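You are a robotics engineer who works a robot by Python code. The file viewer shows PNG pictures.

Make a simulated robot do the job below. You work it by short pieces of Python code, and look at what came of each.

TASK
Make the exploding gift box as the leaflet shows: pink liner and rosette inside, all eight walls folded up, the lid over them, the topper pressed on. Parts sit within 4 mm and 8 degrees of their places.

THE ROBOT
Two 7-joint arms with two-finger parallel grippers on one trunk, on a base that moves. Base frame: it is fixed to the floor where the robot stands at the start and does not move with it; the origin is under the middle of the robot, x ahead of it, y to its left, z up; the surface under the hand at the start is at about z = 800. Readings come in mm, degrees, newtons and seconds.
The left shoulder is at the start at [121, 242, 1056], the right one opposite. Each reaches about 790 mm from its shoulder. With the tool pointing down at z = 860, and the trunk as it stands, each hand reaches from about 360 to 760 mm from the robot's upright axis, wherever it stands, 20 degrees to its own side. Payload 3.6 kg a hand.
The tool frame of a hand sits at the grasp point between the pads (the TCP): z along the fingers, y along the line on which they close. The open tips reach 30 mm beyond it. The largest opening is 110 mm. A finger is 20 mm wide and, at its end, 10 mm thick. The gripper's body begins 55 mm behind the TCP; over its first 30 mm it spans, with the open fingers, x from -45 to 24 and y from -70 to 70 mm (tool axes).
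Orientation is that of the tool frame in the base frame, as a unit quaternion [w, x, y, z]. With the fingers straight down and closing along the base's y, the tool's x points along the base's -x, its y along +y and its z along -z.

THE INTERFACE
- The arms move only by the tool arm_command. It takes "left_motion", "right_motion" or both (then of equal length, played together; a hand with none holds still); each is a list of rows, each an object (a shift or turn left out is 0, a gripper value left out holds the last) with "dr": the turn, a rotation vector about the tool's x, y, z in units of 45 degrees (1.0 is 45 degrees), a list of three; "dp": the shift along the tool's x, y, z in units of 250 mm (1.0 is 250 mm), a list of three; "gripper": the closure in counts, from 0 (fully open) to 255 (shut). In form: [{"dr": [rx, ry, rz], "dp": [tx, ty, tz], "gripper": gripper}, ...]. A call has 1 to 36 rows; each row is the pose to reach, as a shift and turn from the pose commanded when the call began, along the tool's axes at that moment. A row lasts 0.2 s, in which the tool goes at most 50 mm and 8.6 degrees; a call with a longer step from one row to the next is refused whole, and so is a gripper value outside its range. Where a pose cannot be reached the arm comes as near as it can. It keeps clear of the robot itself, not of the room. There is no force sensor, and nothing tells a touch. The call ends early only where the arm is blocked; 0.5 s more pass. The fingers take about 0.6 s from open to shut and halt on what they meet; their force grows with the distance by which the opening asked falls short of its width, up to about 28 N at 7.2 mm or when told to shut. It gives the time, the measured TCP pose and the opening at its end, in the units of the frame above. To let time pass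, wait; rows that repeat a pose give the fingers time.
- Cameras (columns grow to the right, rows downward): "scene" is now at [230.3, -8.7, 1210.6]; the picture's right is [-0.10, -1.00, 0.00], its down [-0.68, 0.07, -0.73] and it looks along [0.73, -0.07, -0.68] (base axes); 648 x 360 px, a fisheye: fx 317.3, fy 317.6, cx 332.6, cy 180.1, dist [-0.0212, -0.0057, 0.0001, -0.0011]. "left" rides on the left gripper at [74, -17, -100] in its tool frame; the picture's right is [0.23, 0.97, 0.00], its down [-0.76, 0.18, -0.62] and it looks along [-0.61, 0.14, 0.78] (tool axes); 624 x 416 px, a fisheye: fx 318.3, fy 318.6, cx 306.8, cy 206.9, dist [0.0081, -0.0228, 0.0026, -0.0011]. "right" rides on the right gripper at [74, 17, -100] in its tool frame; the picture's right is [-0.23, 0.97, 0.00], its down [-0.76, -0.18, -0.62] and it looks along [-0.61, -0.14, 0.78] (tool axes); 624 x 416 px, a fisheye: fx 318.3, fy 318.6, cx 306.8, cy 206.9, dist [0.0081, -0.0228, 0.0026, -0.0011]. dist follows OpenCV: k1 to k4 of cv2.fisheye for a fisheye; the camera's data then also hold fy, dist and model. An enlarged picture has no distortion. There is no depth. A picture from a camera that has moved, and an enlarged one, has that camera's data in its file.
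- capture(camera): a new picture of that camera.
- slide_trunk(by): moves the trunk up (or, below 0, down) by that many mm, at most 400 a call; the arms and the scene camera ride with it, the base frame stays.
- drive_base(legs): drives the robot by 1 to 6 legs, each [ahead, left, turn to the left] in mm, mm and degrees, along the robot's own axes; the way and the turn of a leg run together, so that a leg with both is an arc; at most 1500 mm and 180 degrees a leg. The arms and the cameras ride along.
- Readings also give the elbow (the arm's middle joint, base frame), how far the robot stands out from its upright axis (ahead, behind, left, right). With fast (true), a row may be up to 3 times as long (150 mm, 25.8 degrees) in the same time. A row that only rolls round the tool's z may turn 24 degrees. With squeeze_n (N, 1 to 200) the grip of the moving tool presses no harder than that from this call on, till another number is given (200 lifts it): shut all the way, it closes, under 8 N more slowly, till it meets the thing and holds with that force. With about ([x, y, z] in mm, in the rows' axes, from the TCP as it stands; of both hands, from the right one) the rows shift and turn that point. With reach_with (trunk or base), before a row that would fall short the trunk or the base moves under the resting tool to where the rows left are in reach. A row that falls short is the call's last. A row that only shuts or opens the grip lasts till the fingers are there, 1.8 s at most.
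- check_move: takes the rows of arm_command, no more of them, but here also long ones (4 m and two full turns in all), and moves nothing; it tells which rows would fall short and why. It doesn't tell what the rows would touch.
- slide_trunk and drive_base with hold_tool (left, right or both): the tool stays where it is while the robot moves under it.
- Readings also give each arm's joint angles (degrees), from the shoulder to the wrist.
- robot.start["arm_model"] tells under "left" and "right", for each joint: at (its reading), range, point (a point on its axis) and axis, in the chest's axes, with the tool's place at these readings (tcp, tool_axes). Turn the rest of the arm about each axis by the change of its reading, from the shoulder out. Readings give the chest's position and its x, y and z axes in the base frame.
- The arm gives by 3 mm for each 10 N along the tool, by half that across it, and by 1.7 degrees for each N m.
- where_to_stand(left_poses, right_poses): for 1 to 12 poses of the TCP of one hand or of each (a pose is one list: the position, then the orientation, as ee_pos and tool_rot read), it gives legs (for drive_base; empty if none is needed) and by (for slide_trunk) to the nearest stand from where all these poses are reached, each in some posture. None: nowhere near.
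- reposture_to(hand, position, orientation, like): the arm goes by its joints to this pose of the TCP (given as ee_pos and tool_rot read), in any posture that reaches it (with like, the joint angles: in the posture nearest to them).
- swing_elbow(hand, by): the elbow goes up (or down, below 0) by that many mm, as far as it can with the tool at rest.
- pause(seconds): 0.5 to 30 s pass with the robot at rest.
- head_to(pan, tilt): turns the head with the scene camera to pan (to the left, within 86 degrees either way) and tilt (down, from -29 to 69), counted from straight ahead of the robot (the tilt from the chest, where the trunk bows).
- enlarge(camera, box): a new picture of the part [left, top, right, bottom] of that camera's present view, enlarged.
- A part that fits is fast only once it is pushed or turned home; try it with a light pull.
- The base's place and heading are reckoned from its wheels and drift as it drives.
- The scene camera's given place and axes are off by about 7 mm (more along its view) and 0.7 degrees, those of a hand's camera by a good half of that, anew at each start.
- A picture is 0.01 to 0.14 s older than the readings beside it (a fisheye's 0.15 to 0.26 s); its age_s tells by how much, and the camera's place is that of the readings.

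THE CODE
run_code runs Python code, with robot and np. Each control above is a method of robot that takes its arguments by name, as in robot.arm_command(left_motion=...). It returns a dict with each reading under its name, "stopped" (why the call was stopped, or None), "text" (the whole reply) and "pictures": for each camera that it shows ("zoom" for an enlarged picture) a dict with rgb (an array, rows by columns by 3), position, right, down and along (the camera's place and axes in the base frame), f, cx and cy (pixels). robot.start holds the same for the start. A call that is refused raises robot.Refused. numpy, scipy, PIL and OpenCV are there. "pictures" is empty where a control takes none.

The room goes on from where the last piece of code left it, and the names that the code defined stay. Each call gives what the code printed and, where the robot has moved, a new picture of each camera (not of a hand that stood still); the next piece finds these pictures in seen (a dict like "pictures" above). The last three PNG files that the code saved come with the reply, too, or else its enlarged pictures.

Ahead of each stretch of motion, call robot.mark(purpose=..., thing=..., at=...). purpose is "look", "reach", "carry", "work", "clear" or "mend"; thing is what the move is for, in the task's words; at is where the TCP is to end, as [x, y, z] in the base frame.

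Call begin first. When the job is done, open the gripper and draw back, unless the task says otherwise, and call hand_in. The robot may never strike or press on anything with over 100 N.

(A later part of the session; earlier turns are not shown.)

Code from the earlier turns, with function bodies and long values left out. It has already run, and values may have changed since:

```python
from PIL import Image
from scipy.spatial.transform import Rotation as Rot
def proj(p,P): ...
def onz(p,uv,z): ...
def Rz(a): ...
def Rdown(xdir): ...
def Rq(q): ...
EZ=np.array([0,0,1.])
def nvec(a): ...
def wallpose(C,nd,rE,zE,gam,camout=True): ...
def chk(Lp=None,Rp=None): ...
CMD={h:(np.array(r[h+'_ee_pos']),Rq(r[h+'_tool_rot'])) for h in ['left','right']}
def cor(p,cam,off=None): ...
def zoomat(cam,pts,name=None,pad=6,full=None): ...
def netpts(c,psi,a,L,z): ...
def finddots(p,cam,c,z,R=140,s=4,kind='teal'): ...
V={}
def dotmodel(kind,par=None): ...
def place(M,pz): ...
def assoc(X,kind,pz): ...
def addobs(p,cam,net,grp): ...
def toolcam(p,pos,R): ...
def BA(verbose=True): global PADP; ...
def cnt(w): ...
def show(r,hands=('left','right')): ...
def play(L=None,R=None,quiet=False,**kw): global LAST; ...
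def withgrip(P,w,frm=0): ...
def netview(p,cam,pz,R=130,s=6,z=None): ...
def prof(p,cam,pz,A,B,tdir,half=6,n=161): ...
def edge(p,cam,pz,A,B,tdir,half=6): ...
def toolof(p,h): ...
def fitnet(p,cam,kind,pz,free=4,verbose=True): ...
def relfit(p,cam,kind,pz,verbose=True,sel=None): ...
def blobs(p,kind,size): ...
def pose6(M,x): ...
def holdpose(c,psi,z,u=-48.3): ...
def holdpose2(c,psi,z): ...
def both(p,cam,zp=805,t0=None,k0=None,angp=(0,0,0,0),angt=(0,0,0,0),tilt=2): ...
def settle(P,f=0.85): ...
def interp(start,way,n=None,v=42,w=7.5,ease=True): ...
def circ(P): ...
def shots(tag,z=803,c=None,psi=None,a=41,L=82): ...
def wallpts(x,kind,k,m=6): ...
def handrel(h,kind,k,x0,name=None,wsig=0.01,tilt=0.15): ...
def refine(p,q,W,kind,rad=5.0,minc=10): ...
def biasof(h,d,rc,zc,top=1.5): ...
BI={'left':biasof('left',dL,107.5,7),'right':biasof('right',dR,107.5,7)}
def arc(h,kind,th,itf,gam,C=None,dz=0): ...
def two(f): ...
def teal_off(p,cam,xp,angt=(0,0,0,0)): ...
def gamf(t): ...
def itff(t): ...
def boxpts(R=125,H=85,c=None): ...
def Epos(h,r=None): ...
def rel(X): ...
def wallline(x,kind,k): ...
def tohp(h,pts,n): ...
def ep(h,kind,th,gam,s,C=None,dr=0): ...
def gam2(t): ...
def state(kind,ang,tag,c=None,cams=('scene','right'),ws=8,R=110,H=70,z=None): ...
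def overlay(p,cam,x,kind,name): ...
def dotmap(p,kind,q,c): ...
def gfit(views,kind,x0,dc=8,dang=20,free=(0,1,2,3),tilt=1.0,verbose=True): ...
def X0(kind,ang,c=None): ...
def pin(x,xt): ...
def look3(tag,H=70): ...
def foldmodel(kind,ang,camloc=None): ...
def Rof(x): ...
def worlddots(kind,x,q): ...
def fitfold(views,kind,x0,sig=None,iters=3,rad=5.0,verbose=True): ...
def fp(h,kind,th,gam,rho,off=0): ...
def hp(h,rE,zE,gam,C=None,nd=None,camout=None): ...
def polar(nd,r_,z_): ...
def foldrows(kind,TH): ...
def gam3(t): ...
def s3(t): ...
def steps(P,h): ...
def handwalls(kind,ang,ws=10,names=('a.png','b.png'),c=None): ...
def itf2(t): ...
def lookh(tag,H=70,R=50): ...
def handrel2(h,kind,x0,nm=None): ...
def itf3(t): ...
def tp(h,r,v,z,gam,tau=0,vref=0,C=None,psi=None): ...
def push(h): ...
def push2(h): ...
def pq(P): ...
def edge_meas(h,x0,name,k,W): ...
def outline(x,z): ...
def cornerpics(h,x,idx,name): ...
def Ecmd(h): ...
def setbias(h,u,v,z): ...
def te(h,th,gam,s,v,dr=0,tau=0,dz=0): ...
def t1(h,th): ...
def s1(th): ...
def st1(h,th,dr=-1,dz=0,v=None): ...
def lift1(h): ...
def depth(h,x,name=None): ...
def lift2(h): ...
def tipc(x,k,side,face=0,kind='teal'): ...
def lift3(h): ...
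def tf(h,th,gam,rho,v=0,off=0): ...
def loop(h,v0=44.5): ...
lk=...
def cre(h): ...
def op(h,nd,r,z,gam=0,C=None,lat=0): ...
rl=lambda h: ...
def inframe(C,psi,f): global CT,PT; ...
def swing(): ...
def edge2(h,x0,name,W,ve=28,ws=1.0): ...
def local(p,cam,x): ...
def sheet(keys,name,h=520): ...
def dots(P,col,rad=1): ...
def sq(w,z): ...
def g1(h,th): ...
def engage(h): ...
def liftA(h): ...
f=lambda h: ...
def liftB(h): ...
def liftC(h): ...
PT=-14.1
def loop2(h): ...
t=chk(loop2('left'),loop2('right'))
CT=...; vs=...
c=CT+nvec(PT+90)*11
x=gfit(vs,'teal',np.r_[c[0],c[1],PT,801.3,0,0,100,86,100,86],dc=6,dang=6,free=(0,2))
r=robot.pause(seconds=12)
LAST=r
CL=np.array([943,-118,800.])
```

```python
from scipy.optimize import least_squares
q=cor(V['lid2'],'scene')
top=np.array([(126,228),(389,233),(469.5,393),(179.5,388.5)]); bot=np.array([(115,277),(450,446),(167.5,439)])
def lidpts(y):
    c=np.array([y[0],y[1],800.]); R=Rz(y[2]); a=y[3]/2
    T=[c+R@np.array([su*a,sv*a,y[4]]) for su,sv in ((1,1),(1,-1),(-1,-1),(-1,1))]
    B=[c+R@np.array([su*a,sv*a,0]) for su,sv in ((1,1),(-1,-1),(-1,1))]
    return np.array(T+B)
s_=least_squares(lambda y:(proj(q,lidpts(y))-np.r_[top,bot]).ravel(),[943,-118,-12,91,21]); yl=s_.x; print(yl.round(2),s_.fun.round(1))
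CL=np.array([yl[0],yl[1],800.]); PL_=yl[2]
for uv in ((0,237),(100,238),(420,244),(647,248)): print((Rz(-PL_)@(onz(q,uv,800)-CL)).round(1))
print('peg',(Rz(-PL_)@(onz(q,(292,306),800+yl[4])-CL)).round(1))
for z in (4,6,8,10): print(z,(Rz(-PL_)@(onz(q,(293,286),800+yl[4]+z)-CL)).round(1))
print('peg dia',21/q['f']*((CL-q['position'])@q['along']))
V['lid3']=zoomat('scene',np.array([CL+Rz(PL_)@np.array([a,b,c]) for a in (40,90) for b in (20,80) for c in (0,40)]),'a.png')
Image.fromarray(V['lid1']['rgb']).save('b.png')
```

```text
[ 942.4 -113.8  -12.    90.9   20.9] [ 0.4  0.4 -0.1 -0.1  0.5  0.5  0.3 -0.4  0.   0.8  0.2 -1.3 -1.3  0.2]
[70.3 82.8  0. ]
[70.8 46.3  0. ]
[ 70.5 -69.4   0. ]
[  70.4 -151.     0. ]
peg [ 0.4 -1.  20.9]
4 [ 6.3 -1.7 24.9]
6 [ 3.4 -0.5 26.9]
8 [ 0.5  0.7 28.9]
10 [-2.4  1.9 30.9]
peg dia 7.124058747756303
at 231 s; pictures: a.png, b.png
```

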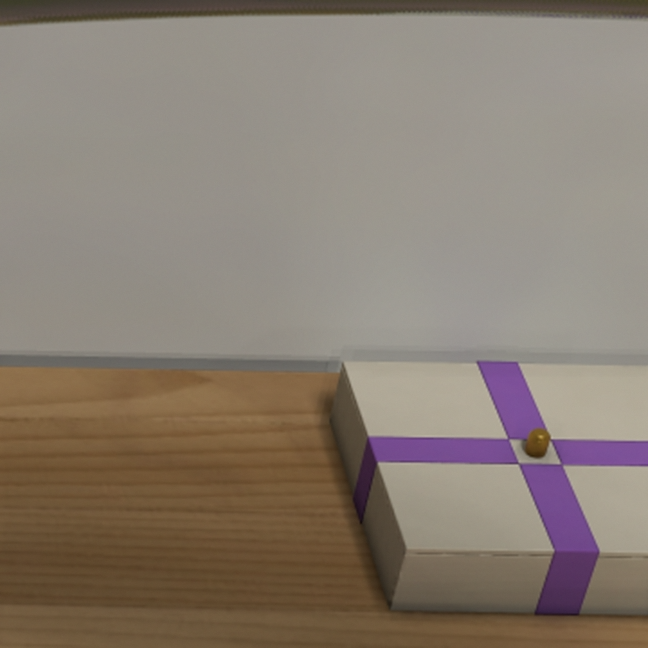

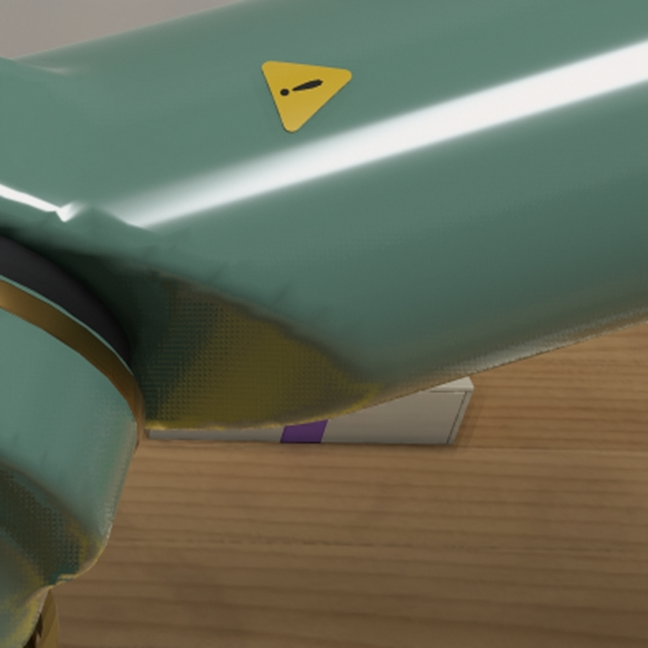

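```python
fs=robot.capture(camera='scene')['pictures']['scene']; q=cor(fs,'scene')
for uv in ((95,263),(150,273),(215,281)): print('door floor line',(Rz(-PL_)@(onz(q,uv,0)-CL)).round(0))
p=V['l7']; Image.fromarray(np.clip(p['rgb'][0:260,380:624]*2.0,0,255).astype(np.uint8)).resize((976,1040),Image.LANCZOS).save('a.png')
print(robot.enlarge(camera='scene',box=[540,90,648,198])['text'])
Image.fromarray(robot.enlarge(camera='scene',box=[540,90,648,198])['pictures']['zoom']['rgb']).save('b.png')
```

```text
door floor line [  78. 1560. -800.]
door floor line [  86. 1156. -800.]
door floor line [  95.  792. -800.]
2.09 times; it has an f, cx and cy of its own
at 231 s; pictures: a.png, b.png
```

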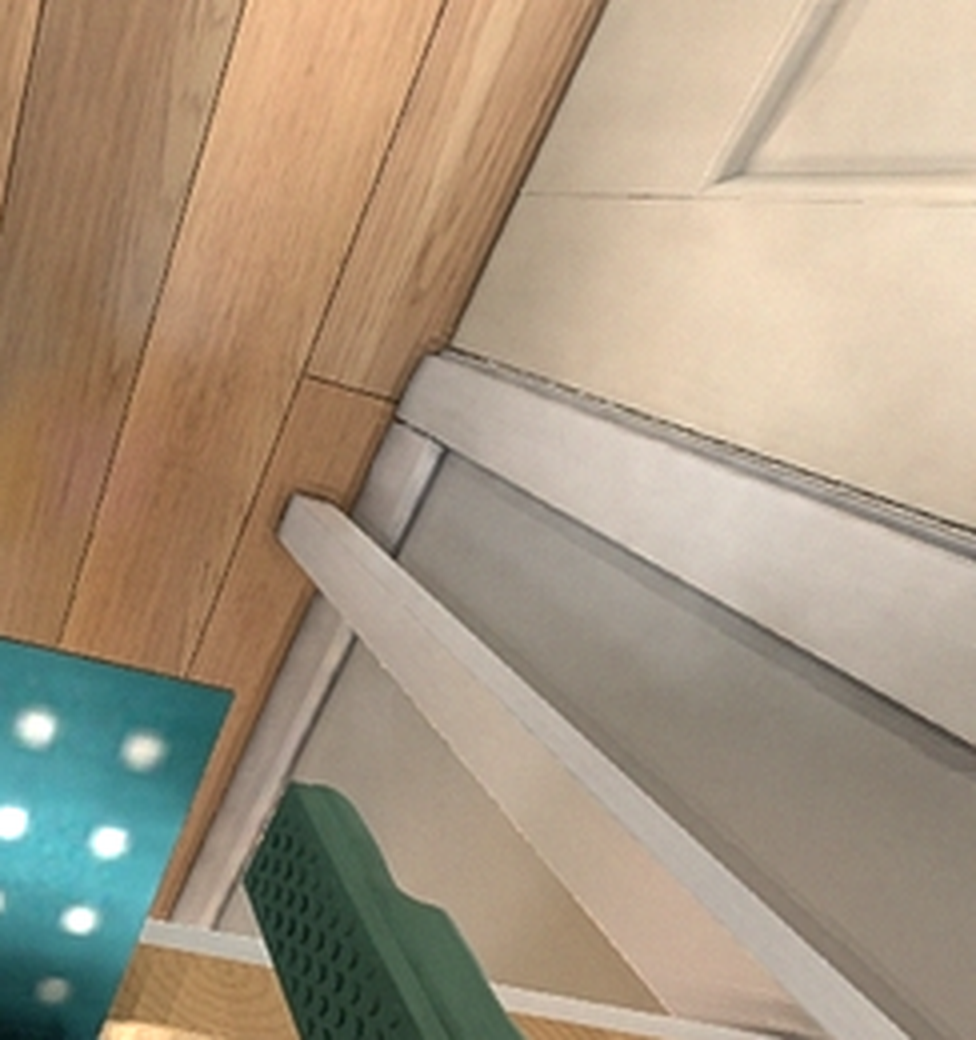

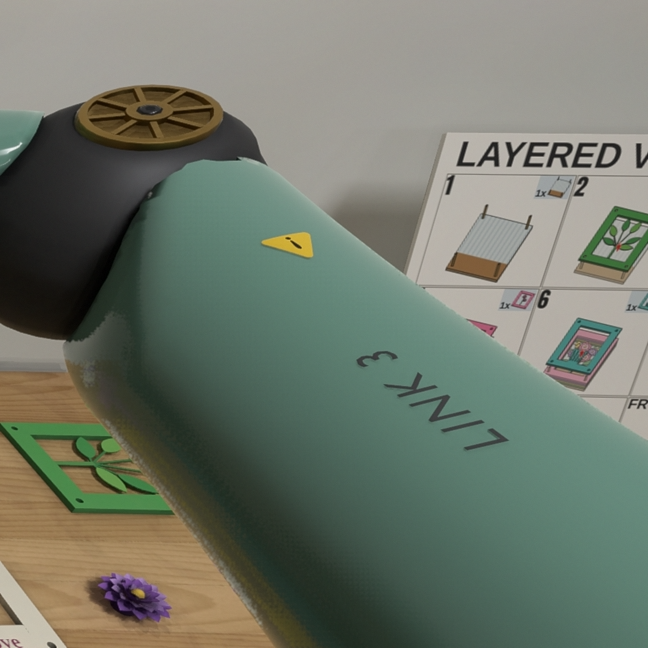

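```python
q=cor(V['l7'],'left')
for uv in ((478.3,104.6),(458.3,148.3),(422,228.3)): print('skirting',(Rz(-PL_)@(onz(q,uv,0)-CL)).round(0))
CT=np.array([706.5,218.,800.])
def sidegrip(vt,zt,gam,C=None,psi=None,du=0):
    """left gripper from the left; vt,zt: centre of the fingertips"""
    C=CT if C is None else C; psi=PT if psi is None else psi
    R=wallpose(C,psi+90,0,0,gam,True)[1]
    return (C+nvec(psi+90)*vt+nvec(psi)*du+EZ*zt-R[:,2]*30-BI['left'],R)
def down(P,xdir,h='right'): return (np.array(P,float)-BI[h],Rdown(xdir))
rl2=lambda h:[tf(h,t,g,66) for t,g in ((99,20),(93,18),(85,16),(76,16))]
for g in (60,70,78):
    L=rl2('left')+[op('left',PT+180-a,r_,z,gg) for a,r_,z,gg in ((10,85,65,20),(40,100,60,40),(70,100,50,g-10))]+[sidegrip(75,28,g),sidegrip(8,13,g)]
    print(g,chk(L,None))
Rr=rl2('right')+[tp('right',90,-20,120,8),down(CL+[0,0,140],60),down(CL+[0,0,110],78),down(CL+[0,0,33],78),down(CL+[0,0,130],78),down(CT+[0,0,140],76),down(CT+[0,0,95],76)]
print(chk(None,Rr))
```

```text
skirting [  64.  385. -800.]
skirting [  62.  226. -800.]
skirting [  59. -187. -800.]
60 every row is in reach
70 every row is in reach
78 every row is in reach
right hand would fall short: row 6, 7, 8, 9 (row 6: the arm is stretched; short by 15.0 mm and 3.0 degrees; another posture of the arm reaches the last pose; with reach_with the robot looks for a place from which the rows are in reach)
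at 231 s; pictures: scene
```

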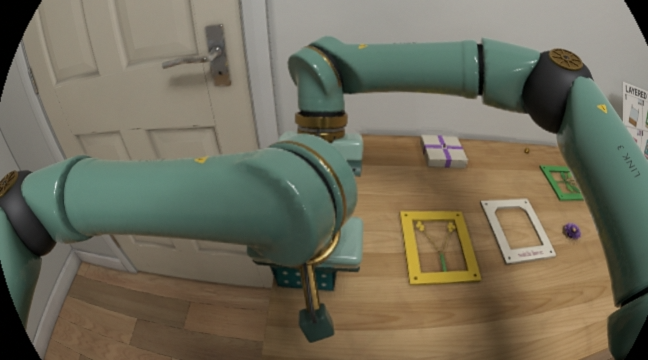

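```python
def lidpose(z,lean=0,du=0,xd=78):
    R=Rdown(xd); Q=Rot.from_rotvec(-np.radians(lean)*nvec(PL_+90)).as_matrix()   # body leans towards the robot
    tip=CL+nvec(PL_)*du+EZ*z; R=Q@R
    return (tip-R[:,2]*30-BI['right'],R)
base=rl2('right')+[tp('right',90,-20,120,8)]
for lean in (0,3,6):
    for z in (3,30,60,100):
        print(lean,z,chk(None,base+[lidpose(z+20,8,-60,xd=60),lidpose(z,lean)])[:200])
print(lidpose(3,6)[1][:,2])
print(robot.where_to_stand(right_poses=[pq(lidpose(3)),pq(lidpose(60))])['text'])
```

```text
0 3 right hand would fall short: row 7 (row 7: the arm is stretched; short by 5.0 mm and 1.0 degrees; the last pose is in reach with the trunk moved by -150.0 mm; with reach_with the robot looks for a pla
0 30 every row is in reach
0 60 every row is in reach
0 100 right hand would fall short: row 7 (row 7: the arm is stretched; short by 6.0 mm and 2.0 degrees; the last pose is in reach with the trunk moved by -50.0 mm; with reach_with the robot looks for a plac
3 3 every row is in reach
3 30 every row is in reach
3 60 every row is in reach
3 100 every row is in reach
6 3 every row is in reach
6 30 every row is in reach
6 60 every row is in reach
6 100 every row is in reach
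[ 0.1 -0.  -1. ]
legs: [[75.0, -150.0, 0.0], [0.0, 0.0, 30.0]]
by: 100.0
at 231 s; pictures: scene
```

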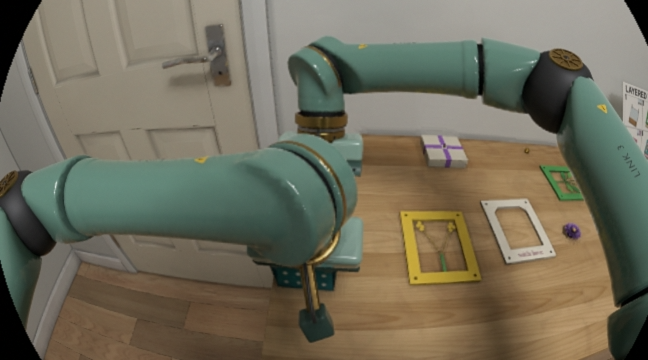

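```python
BI['right']=np.array([-0.3,0.6,0.5])
CT=np.array([706.5,214.,800.])
rl2=lambda h:[tf(h,t,g,66,v=-6) for t,g in ((99.5,20),(94,18),(86,16),(76,16))]
N=17
L=rl2('left'); 
fr=np.r_[0.03,0.08,np.linspace(0.15,0.93,12),0.98,0.998,1]
CTs=CT+nvec(PT+90)*6
for f_ in fr:
    L.append(op('left',PT+180-90*f_,float(np.interp(f_,[0,0.15,0.4,1],[62,84,98,88])),float(np.interp(f_,[0,0.5,1],[65,55,36])),16+56*f_,C=CTs))
L=L[:6]+withgrip(L[6:],110)
Rr=rl2('right')
W=interp(Rr[-1],[down(CT+nvec(PT)*105+nvec(PT+90)*(-25)+EZ*112,-2),lidpose(70,3,-45,xd=70),lidpose(42,3,-3)],n=N)
Rr=Rr+withgrip(W,106,4)
print(len(L),len(Rr))
t=chk(L,Rr); print(t)
for p in Rr[-8:]:
    R=p[1]; pts=np.array([p[0]+R@np.array(c) for c in ((24,70,-55),(24,-70,-55),(-45,70,-55),(-45,-70,-55),(100,37,-100),(100,-3,-100))])
    print(round(((pts-CL)@nvec(PL_)).max(),1),end=' ')
```

```text
21 21
every row is in reach
-17.5 -11.8 -2.0 11.7 25.3 49.3 61.1 62.9
at 231 s; pictures: scene
```

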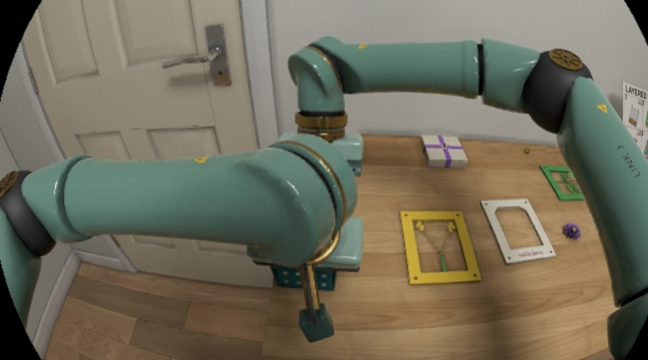

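```python
def steps(h,P):
    Q=[CMD[h]]+list(P); return (round(max(np.linalg.norm(b[0]-a[0]) for a,b in zip(Q,Q[1:])),1),round(max(np.degrees(Rot.from_matrix(a[1].T@b[1]).magnitude()) for a,b in zip(Q,Q[1:])),1))
print(steps('left',L),steps('right',Rr))
if max(steps('left',L)[1],steps('right',Rr)[1])>8.5 or max(steps('left',L)[0],steps('right',Rr)[0])>49.5:
    fr=np.r_[0.03,0.08,np.linspace(0.14,0.94,14),0.98,0.998,1]; N=len(fr)
    L=rl2('left')+[op('left',PT+180-90*f_,float(np.interp(f_,[0,0.15,0.4,1],[62,84,98,88])),float(np.interp(f_,[0,0.5,1],[65,55,36])),16+56*f_,C=CTs) for f_ in fr]
    L=L[:6]+withgrip(L[6:],110)
    Rr=rl2('right'); Rr=Rr+withgrip(interp(Rr[-1],[down(CT+nvec(PT)*105+nvec(PT+90)*(-25)+EZ*112,-2),lidpose(70,3,-45,xd=70),lidpose(42,3,-3)],n=N),106,4)
    print(steps('left',L),steps('right',Rr))
t=chk(L,Rr); print(t)
if t.startswith('every'):
    robot.mark(purpose='reach',thing='lid (left hand: box walls, to hold them up)',at=Rr[-1][0].tolist())
    r=play(L,Rr)
    V['sv1']=zoomat('scene',boxpts(65,85,CT),'a.png'); V['lv1']=zoomat('left',boxpts(60,85,CT),'b.png'); V['rlid']=zoomat('right',boxpts(60,22,CL),'c.png')
    x=gfit([(V['sv1'],'scene'),(V['lv1'],'left')],'teal',np.r_[CTs[0],CTs[1],PT,801.3,0,0,79,86,79,86],dc=8,dang=8,tilt=.3); print((Rz(-PT)@(x[[0,1,3]]-CT)).round(1))
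```

```text
(np.float64(18.6), np.float64(7.5)) (np.float64(30.6), np.float64(6.8))
every row is in reach
left t 235.9 pos [736.3 337.1 836.2] dev [-0.5 -0.2  1.3] rot dev [0.2, -0.02, 0.14] w 109.9 q [69.0, 31.0, -58.0, 79.0, 153.0, -86.0, -56.0]
right t 235.9 pos [ 936.5 -113.5  872.4] dev [-1.7 -0.   0.9] rot dev [0.25, 0.12, -0.17] w 105.9 q [116.0, 30.0, -122.0, 34.0, -92.0, 95.0, -103.0]
teal pose [708.01, 223.96, -14.09, 801.28, -0.03, -0.04] walls [76.6, 81.0, 79.3, 83.0] n [[4, 0, 16, 0], [4, 0, 1, 0]] med res 0.035 shift [-0.1, 1.0, -0.3]
   centre [-5.5, 1.5, 1.3] score 3.7
[-1.  10.   1.3]
at 236 s; pictures: scene, right, left, a.png, b.png, c.png
```

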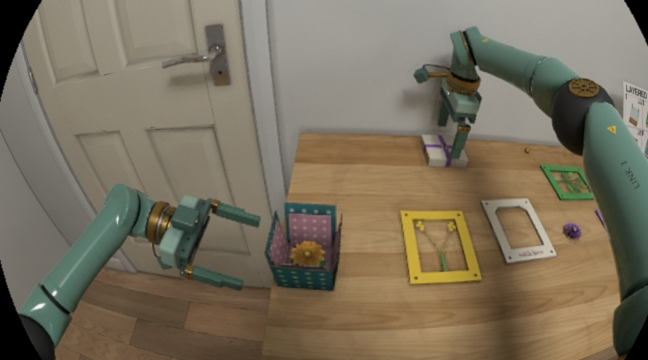

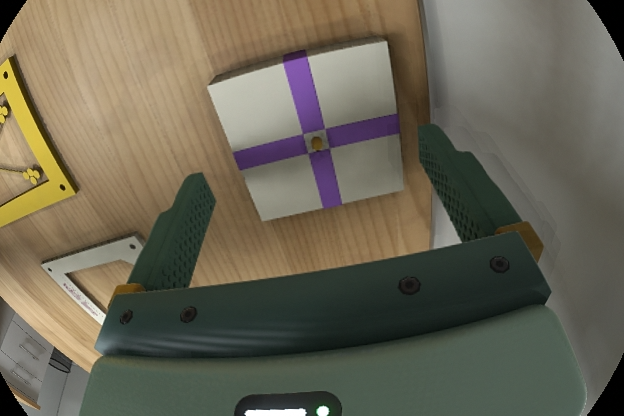

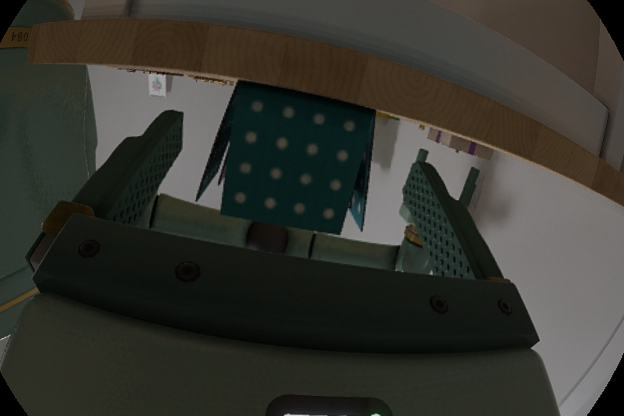

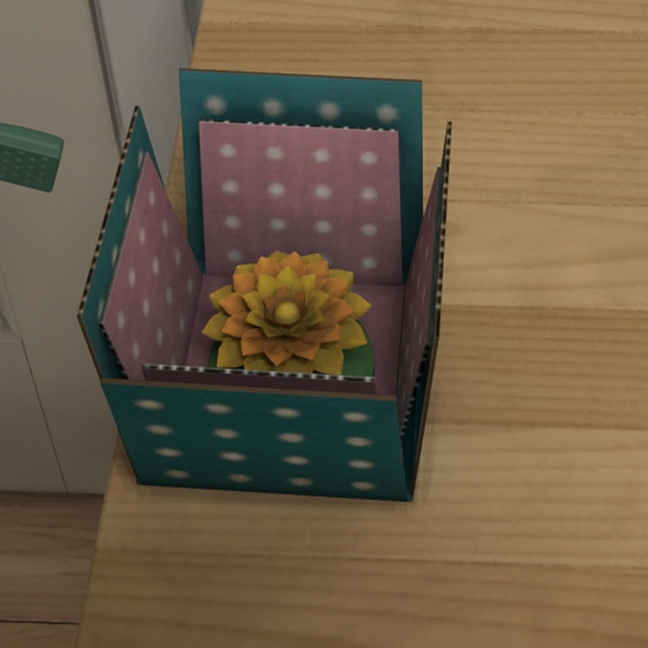

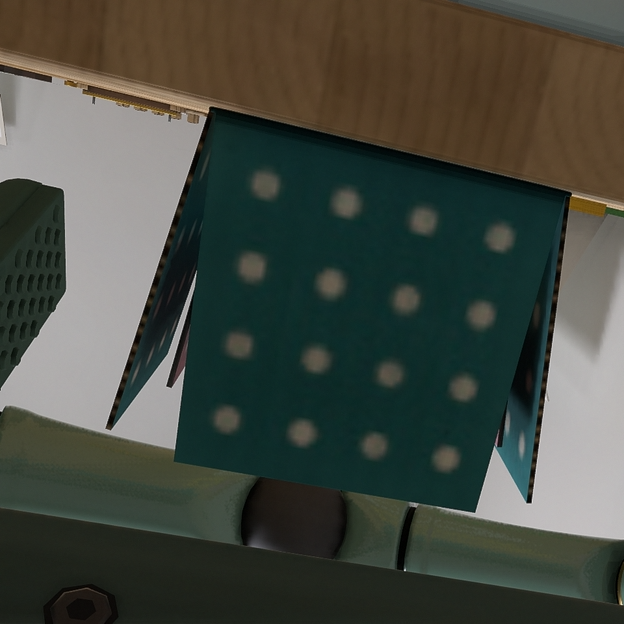

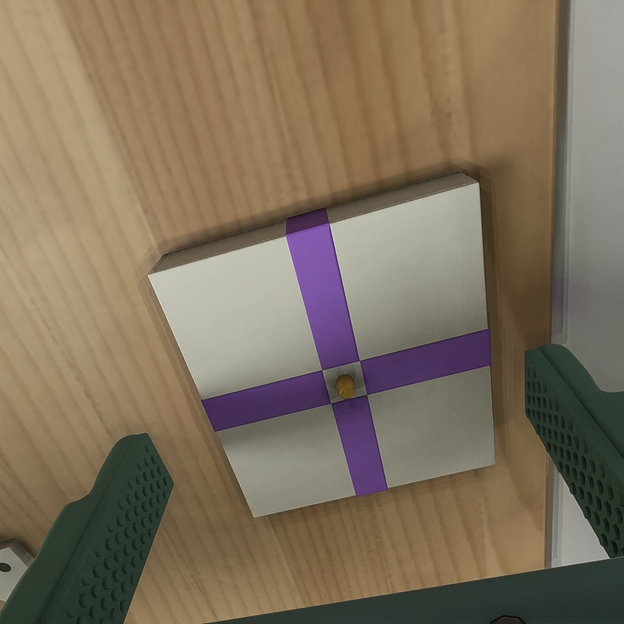

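```python
xt=x.copy(); CT=np.array([x[0],x[1],800.]); PT=x[2]
q=local(V['sv1'],'scene',xt)
def wallang(q,k,side,uv):
    def f(a):
        t=np.radians(a[0]); P=nvec(90*k)*(41+82.4*np.cos(t))+nvec(90*k+90)*side*38.4+EZ*(0.75+82.4*np.sin(t)); return proj(q,P)[0]-uv
    s=least_squares(f,[85.]); return round(s.x[0],1),s.fun.round(1).tolist()
for k,side,uv in ((1,-1,(136,107)),(1,1,(80,316)),(3,1,(449,123)),(3,-1,(437,335)),(2,-1,(102,381)),(2,1,(396,395)),(0,1,(180,69)),(0,-1,(422,81))): print(k,wallang(q,k,side,np.array(uv)))
print('bead',onz(q,(286,313),33.3).round(1))
xp=gfit([(V['sv1'],'scene')],'pink',np.r_[xt[0],xt[1],xt[2],xt[3]+1.5,0,0,78,80,78,80],dc=2,dang=5,tilt=.1); print('liner off',(Rz(-PT)@(xp[[0,1,3]]-xt[[0,1,3]])).round(1),xp[2]-xt[2])
q=cor(V['rlid'],'right')
top=np.array([(479.5,182.5),(495,464.5),(253.5,516.5),(148,274.5)]); 
def ltop(y): return np.array([np.array([y[0],y[1],y[3]])+Rz(y[2])@np.array([su*45.45,sv*45.45,0]) for su,sv in ((1,1),(1,-1),(-1,-1),(-1,1))])
s_=least_squares(lambda y:(proj(q,ltop(y))-top).ravel(),[942,-114,-12,821]); print(s_.x.round(2),s_.fun.round(1))
pt,Rt=toolof(V['rlid'],'right'); print('tip centre rel lid top',(Rz(-s_.x[2])@(pt+Rt@np.array([0,0,30.])-s_.x[[0,1,3]])).round(1))
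```

```text
1 (np.float64(84.9), [0.0, 2.0])
1 (np.float64(85.2), [-0.0, 3.1])
3 (np.float64(84.9), [-0.2, 1.6])
3 (np.float64(84.9), [-0.5, 4.5])
2 (np.float64(79.4), [-1.0, -0.2])
2 (np.float64(80.0), [-1.3, -0.1])
0 (np.float64(78.3), [-0.4, -0.1])
0 (np.float64(78.5), [-1.8, -0.2])
bead [ 1.4 -0.3 33.3]
pink pose [710.08, 223.85, -14.08, 802.68, -0.04, 0.13] walls [80.0, 79.7, 73.0, 76.0] n [[14, 14, 0, 0]] med res 0.065 shift []
   centre [-3.5, 1.8, 2.7] score 3.5
liner off [2.  0.4 1.4] 0.005326180972371475
[ 943.5 -114.9  -12.1  822.4] [ 0.1  0.2 -0.2 -0.5  0.1  0.6 -0.  -0.3]
tip centre rel lid top [-5.7 -0.6 20.7]
at 236 s; pictures: none, as the robot has not moved
```

```python
xt[6:]=[78.4,85,79.6,85]; 
xl=fitfold([(V['lv1'],'left')],'teal',xt,sig=[4,4,2,3,.2,.2,.01,1,.01,.01],rad=5.5,iters=4)
pt,Rt=toolof(V['lv1'],'left'); print('left tip centre rel box',(Rz(-xl[2])@(pt+Rt@np.array([0,0,30.])-xl[[0,1,3]]+[0,0,1.5])).round(1),(Rz(-xl[2])@Rt).round(3))
tipc_=lambda h:CMD[h][0]+CMD[h][1][:,2]*30
print('cmd',(Rz(-PT)@(tipc_('left')+BI['left']-CT)).round(1),'reading',(Rz(-PT)@(np.array(LAST['left_ee_pos'])+Rq(LAST['left_tool_rot'])[:,2]*30-CT)).round(1))
q=local(V['lv1'],'left',xl)
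for k,side,uv in ((2,-1,(108,429)),(0,1,(530,502)),(1,1,(175,462)),(1,-1,(475,511))): print(k,wallang(q,k,side,np.array(uv)))
print('right cmd',(Rz(-PL_)@(tipc_('right')+BI['right']-CL)).round(1))
p=V['lv1']; im=p['rgb'].copy(); 
for uv in proj(cor(p,'left'),np.array([pt+Rt@np.array([xx,s*(55+yy),30]) for xx in (-10,10) for s in (-1,1) for yy in (0,10)])): print(uv.round(0))
```

```text
teal pose [710.14, 225.04, -14.96, 800.42, -0.21, -0.36] walls [78.4, 84.9, 79.6, 85.0] n [[2, 16, 0, 0]] med res 0.043 shift []
left tip centre rel box [-2.4 86.7 27.7] [[-0.   1.   0. ]
 [ 0.3  0.  -0.9]
 [-0.9  0.  -0.3]]
cmd [ 1.  87.1 26.5] reading [-0.  88.1 26.8]
2 (np.float64(78.7), [-1.4, 3.9])
0 (np.float64(79.1), [0.0, 2.3])
1 (np.float64(86.2), [1.1, 0.5])
1 (np.float64(85.5), [-2.7, 1.5])
right cmd [-3.  0. 42.]
[ 69. 293.]
[ 12. 281.]
[630. 404.]
[676. 413.]
[ 67. 187.]
[  4. 174.]
[675. 320.]
[723. 330.]
at 236 s; pictures: none, as the robot has not moved
```

```python
CT=CT+nvec(PT)*0.7; xt[:2]=CT[:2]
GS=72
L=[sidegrip(v,z,GS,du=2) for v,z in ((76,23),(56,17.5),(36,14.5),(20,13.3),(11,13),(8,13))]
Rr=withgrip([lidpose(z,3,du) for z,du in ((38,-1),(30,0.5),(20,1.2),(12,1.3),(7.5,1.3),(6,1.3))],103)
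t=chk(L,Rr); print(t)
if t.startswith('every'):
    robot.mark(purpose='reach',thing='lid (left hand: box walls, to hold them up)',at=Rr[-1][0].tolist())
    r=play(L,Rr)
    r=play(withgrip([L[-1]],91)+withgrip([L[-1]],84)+[(L[-1][0],L[-1][1],255)],withgrip([Rr[-1]],95)+[(Rr[-1][0],Rr[-1][1],255)]*2,squeeze_n=13)
    V['sv2']=zoomat('scene',boxpts(65,85,CT),'a.png'); V['lid4']=zoomat('scene',boxpts(62,50,CL),'b.png'); V['rlid2']=zoomat('right',boxpts(55,22,CL),'c.png')
    x=gfit([(V['sv2'],'scene')],'teal',np.r_[CT[0],CT[1],PT,801.3,0,0,90,85,90,85],dc=4,dang=4,free=(0,2),tilt=.3); print((Rz(-PT)@(x[[0,1,3]]-CT)).round(1))
```

```text
every row is in reach
left t 237.5 pos [720.  257.7 822.6] dev [ 0.8 -2.5  1.2] rot dev [0.2, -0.02, 0.13] w 109.9 q [67.0, 24.0, -61.0, 82.0, 143.0, -76.0, -56.0]
right t 237.5 pos [ 941.4 -114.4  835.8] dev [-1.  -0.   0.3] rot dev [0.25, 0.12, -0.17] w 103.0 q [110.0, 27.0, -120.0, 26.0, -90.0, 93.0, -105.0]
left t 240.1 pos [719.8 257.7 823. ] dev [ 0.6 -2.5  1.6] rot dev [0.09, 0.01, 0.01] w 83.1 q [67.0, 24.0, -61.0, 82.0, 142.0, -76.0, -56.0]
right t 240.1 pos [ 941.3 -113.9  835.6] dev [-1.1  0.5  0.1] rot dev [0.16, 0.05, -0.18] w 91.6 q [110.0, 28.0, -120.0, 28.0, -91.0, 92.0, -104.0]
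teal pose [712.64, 223.26, -13.26, 800.86, 0.02, 0.42] walls [88.0, 84.9, 97.5, 85.0] n [[0, 1, 12, 1]] med res 0.1 shift []
   centre [-0.9, 1.7, 0.9] score 1.8
[4.  0.4 0.9]
at 240 s; pictures: scene, right, left, a.png, b.png, c.png
```

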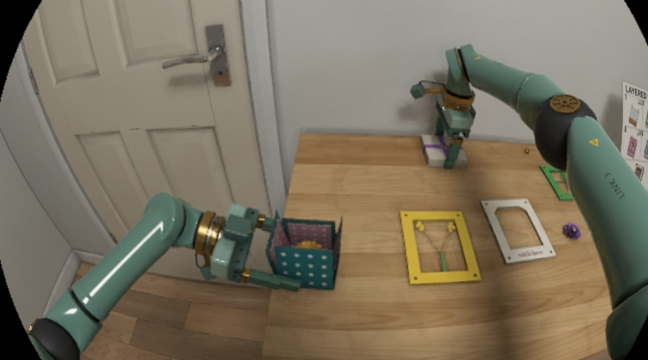

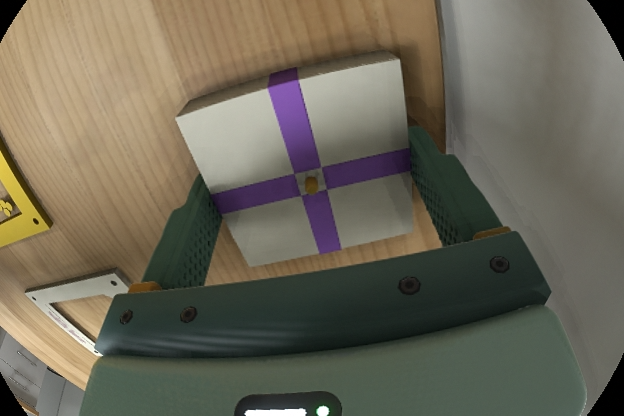

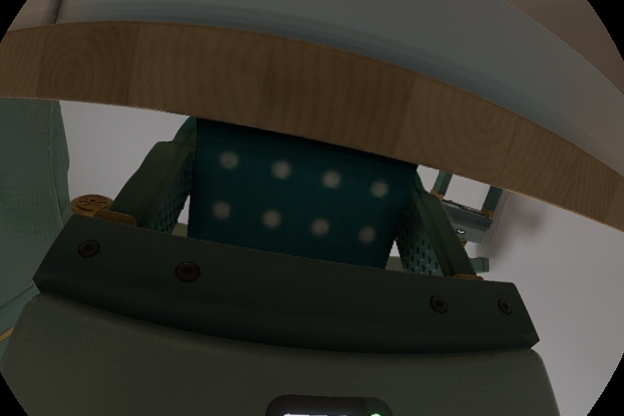

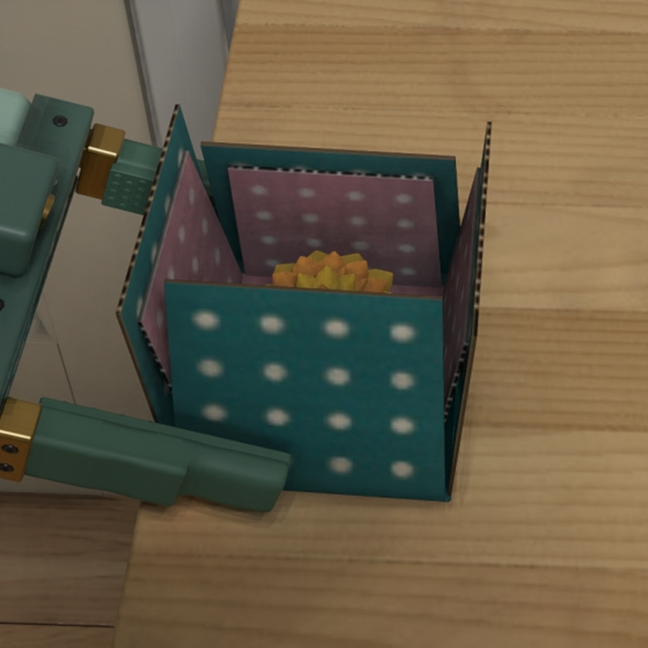

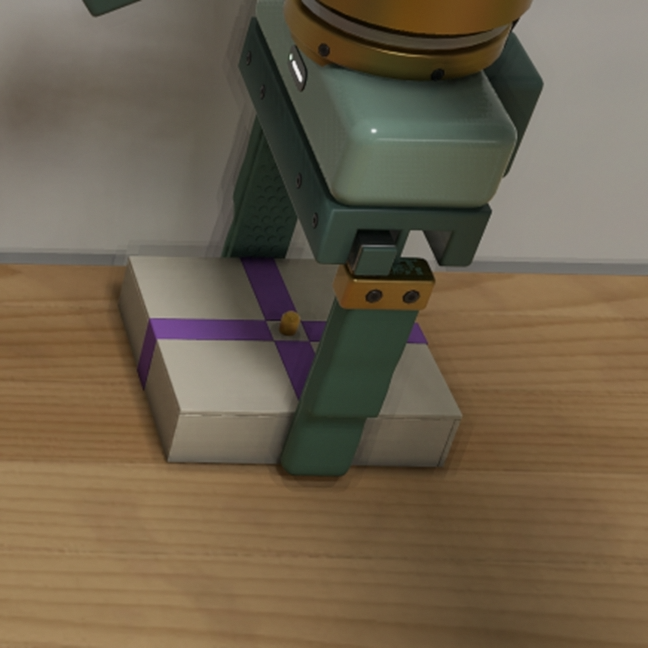

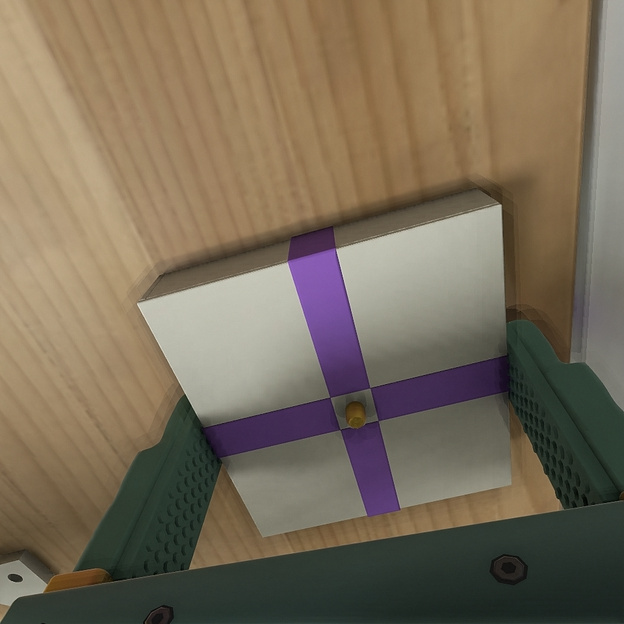

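```python
r=play([(L[-1][0],L[-1][1],255)]*2,None,squeeze_n=4)
r=robot.pause(seconds=0.6); LAST=r; show(r)
V['sv3']=zoomat('scene',boxpts(65,85,CT),'a.png')
```

```text
left t 240.7 pos [720.2 257.8 822.9] dev [ 1.  -2.4  1.5] rot dev [0.13, -0.05, -0.04] w 83.5 q [67.0, 24.0, -61.0, 82.0, 143.0, -76.0, -56.0]
left t 241.3 pos [720.2 257.8 822.8] dev [ 1.  -2.4  1.4] rot dev [0.08, -0.09, -0.12] w 83.5 q [67.0, 24.0, -61.0, 82.0, 143.0, -76.0, -56.0]
right t 241.3 pos [ 941.2 -113.9  835.7] dev [-1.2  0.5  0.2] rot dev [0.15, -0.11, -0.17] w 91.6 q [110.0, 28.0, -120.0, 28.0, -91.0, 92.0, -104.0]
at 241 s; pictures: scene, a.png
```

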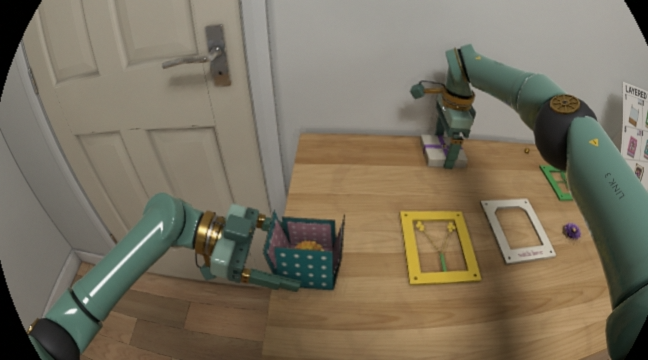

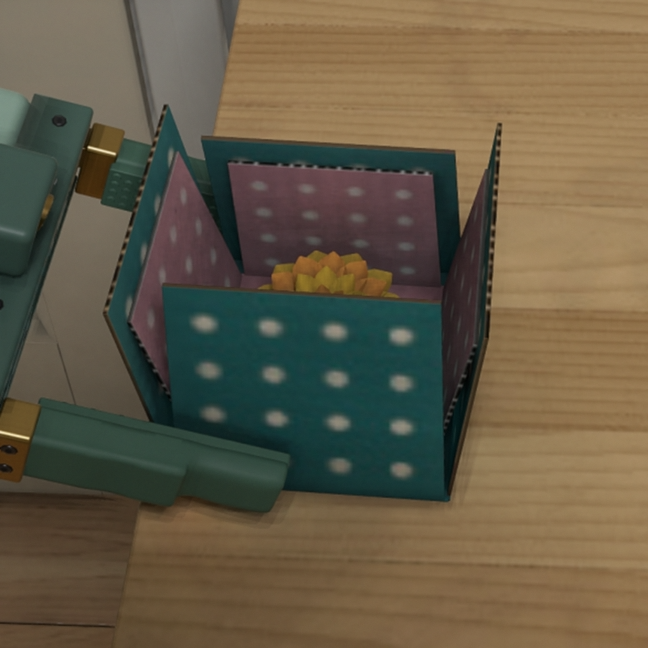

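```python
r=play(withgrip([L[-1]],85.2)*2,None,squeeze_n=8)
r=robot.pause(seconds=0.6); LAST=r; show(r,['left'])
V['sv4']=zoomat('scene',boxpts(58,85,CT)); p=V['sv4']
Image.fromarray(np.clip(p['rgb']*1.3,0,255).astype(np.uint8)).resize((1296,1296),Image.LANCZOS).save('a.png')
```

```text
left t 242.6 pos [718.7 259.9 821.7] dev [-0.5 -0.3  0.3] rot dev [-0.01, 0.13, 0.03] w 85.4 q [67.0, 24.0, -61.0, 82.0, 143.0, -76.0, -56.0]
left t 243.2 pos [718.6 259.9 821.8] dev [-0.6 -0.3  0.4] rot dev [-0.01, 0.13, 0.03] w 85.4 q [67.0, 24.0, -61.0, 82.0, 143.0, -76.0, -56.0]
at 243 s; pictures: scene, a.png
```

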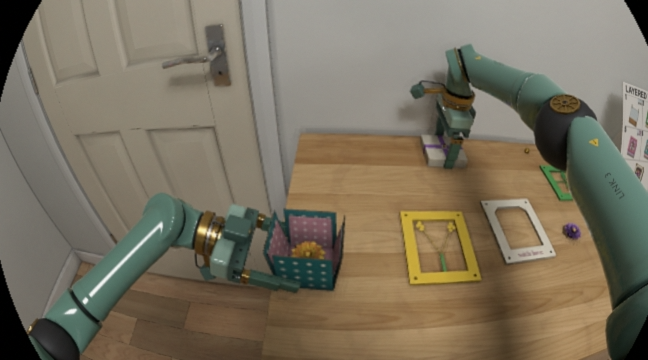

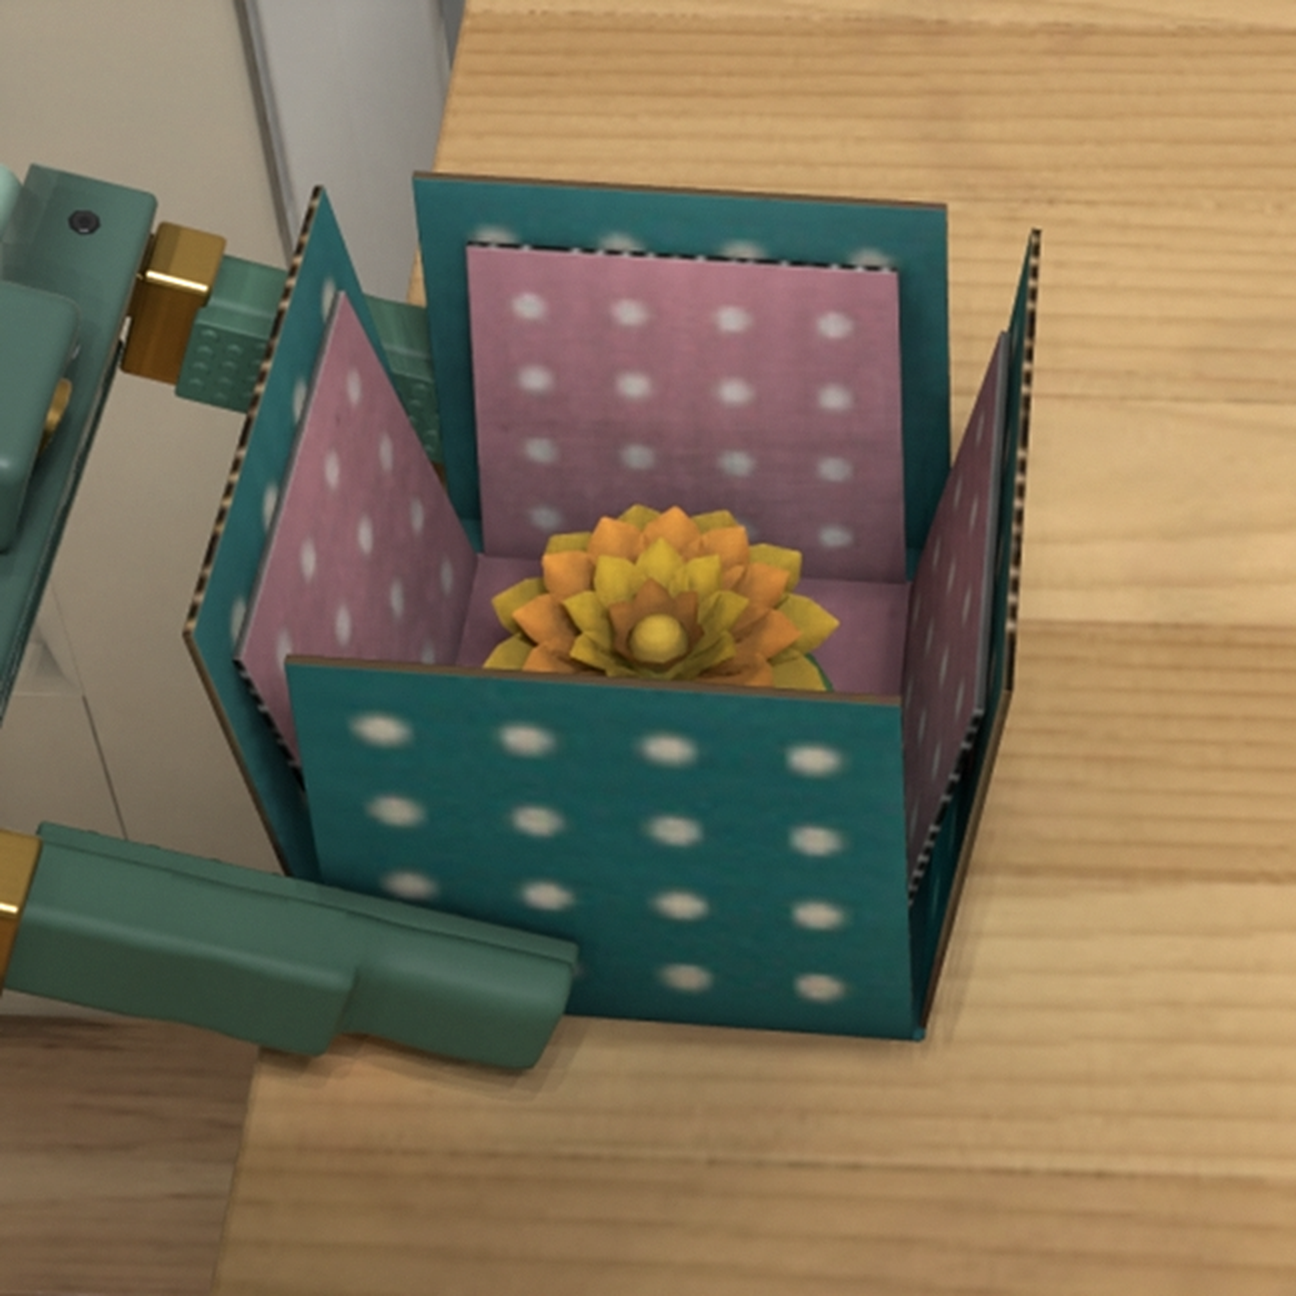

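```python
def topc(y,k,side,hw=38.4):
    t=np.radians(y[3+k]); P=nvec(90*k)*(HH+82.4*np.cos(t))+nvec(90*k+90)*side*hw+EZ*(0.75+82.4*np.sin(t))
    return Rz(y[2])@P+[y[0],y[1],799.8]
HH=41.0
def cfit(p,cam,obs,S,y0,bot=None):
    q=cor(p,cam)
    def f(y):
        R=[proj(q,topc(y,k,s))[0]-((np.array(uv)+.5)/S-.5) for k,s,uv in obs]
        if bot is not None: R+=[proj(q,Rz(y[2])@np.array(P)+[y[0],y[1],799.8])[0]-((np.array(uv)+.5)/S-.5) for P,uv in bot]
        return np.concatenate(R+[(y-y0)*0.02])
    s=least_squares(f,y0); print(s.x.round(2),s.fun[:-7].round(1)); return s.x
obs=[(0,1,(416,176)),(0,-1,(946,208)),(2,-1,(287,660)),(2,1,(898,701)),(1,-1,(319,187)),(1,1,(188,631)),(3,1,(1036,231)),(3,-1,(1010,686))]
y0=np.r_[CT[0],CT[1],PT,90,83,90,83]
yb=cfit(V['sv4'],'scene',obs,2,y0,bot=[((-41.7,-41.7,0),(922,1039))])
print((Rz(-PT)@(np.r_[yb[:2],800]-CT)).round(1))
x=fitfold([(V['sv4'],'scene')],'teal',np.r_[yb[0],yb[1],yb[2],801.3,0,0,yb[3:]],sig=[3,3,2,.3,.1,.1,.01,.01,2,.01],rad=4.5,iters=4)
xb=np.r_[yb[0],yb[1],yb[2],801.3,0,0,yb[3:]]
print('bead',onz(local(V['sv4'],'scene',xb),(658/2,638/2),33.3).round(1))
xp=gfit([(V['sv4'],'scene')],'pink',np.r_[yb[0],yb[1],yb[2],802.8,0,0,85,78,85,78],dc=2,dang=5,tilt=.1); print('liner off',(Rz(-PT)@(xp[[0,1,3]]-xb[[0,1,3]])).round(1),xp[2]-xb[2])
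print('left tip',(Rz(-PT)@(np.array(LAST['left_ee_pos'])+Rq(LAST['left_tool_rot'])[:,2]*30-CT)).round(1))
```

```text
[709.8 222.4 -14.8  90.2  82.3  89.3  82.4] [-0.3  0.2 -0.5 -0.3  0.1 -0.1  0.1  0.1  0.2 -0.5 -0.1  0.6  1.1 -1.3 -0.9  0.7  0.4  0.1]
[ 1.4 -1.1  0. ]
teal pose [708.36, 223.17, -14.79, 801.25, -0.0, 0.15] walls [90.2, 82.3, 90.2, 82.4] n [[0, 0, 14, 0]] med res 0.041 shift []
bead [-0.9 -0.2 33.3]
pink pose [709.66, 223.51, -14.7, 802.61, -0.16, 0.34] walls [83.9, 77.4, 80.0, 77.5] n [[14, 11, 0, 7]] med res 0.078 shift []
   centre [-3.8, 1.4, 2.6] score 3.5
liner off [-0.4  1.   1.3] 0.09388616898144164
left tip [ 0.8  8.9 12.5]
at 243 s; pictures: none, as the robot has not moved
```

```python
CT=np.array([709.4,222.8,800.]); PT=-14.8
TL=(np.array([0,0,36.]),Rdown(90))     # tool pose in the lid's frame (origin: centre of the rim plane)
def lid(v,z,phi=0,u=0,yaw=0):
    R=Rz(PT+yaw)@Rot.from_euler('x',phi,degrees=True).as_matrix(); o=CT+Rz(PT)@np.array([u,v,z])
    return (o+R@TL[0]-BI['right'],R@TL[1])
U=[lidpose(10,3,0.5),lidpose(20,3.5,-3),lidpose(38,4,-14)]
W=interp(U[-1],[lid(-150,112,3,u=150),lid(-45,112,6,u=25),lid(-14,101,7.2)],n=12)
P=U+W+[W[-1]]
t=chk(None,P); print(t,steps('right',P))
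if t.startswith('every'):
    robot.mark(purpose='carry',thing='lid',at=P[-1][0].tolist())
    r=play(None,P)
    V['sw1']=zoomat('scene',boxpts(62,130,CT),'a.png'); V['rw1']=zoomat('right',np.r_[boxpts(55,0,CT)+[0,0,60],boxpts(50,0,CT)+[0,-12,125]],'b.png')
```

```text
every row is in reach (np.float64(41.2), np.float64(1.2))
right t 246.7 pos [705.3 205.1 935.2] dev [ 0.3  0.8 -1. ] rot dev [0.18, 0.12, -0.42] w 91.6 q [132.0, 28.0, -108.0, 109.0, -95.0, 84.0, -19.0]
at 247 s; pictures: scene, right, a.png, b.png
```

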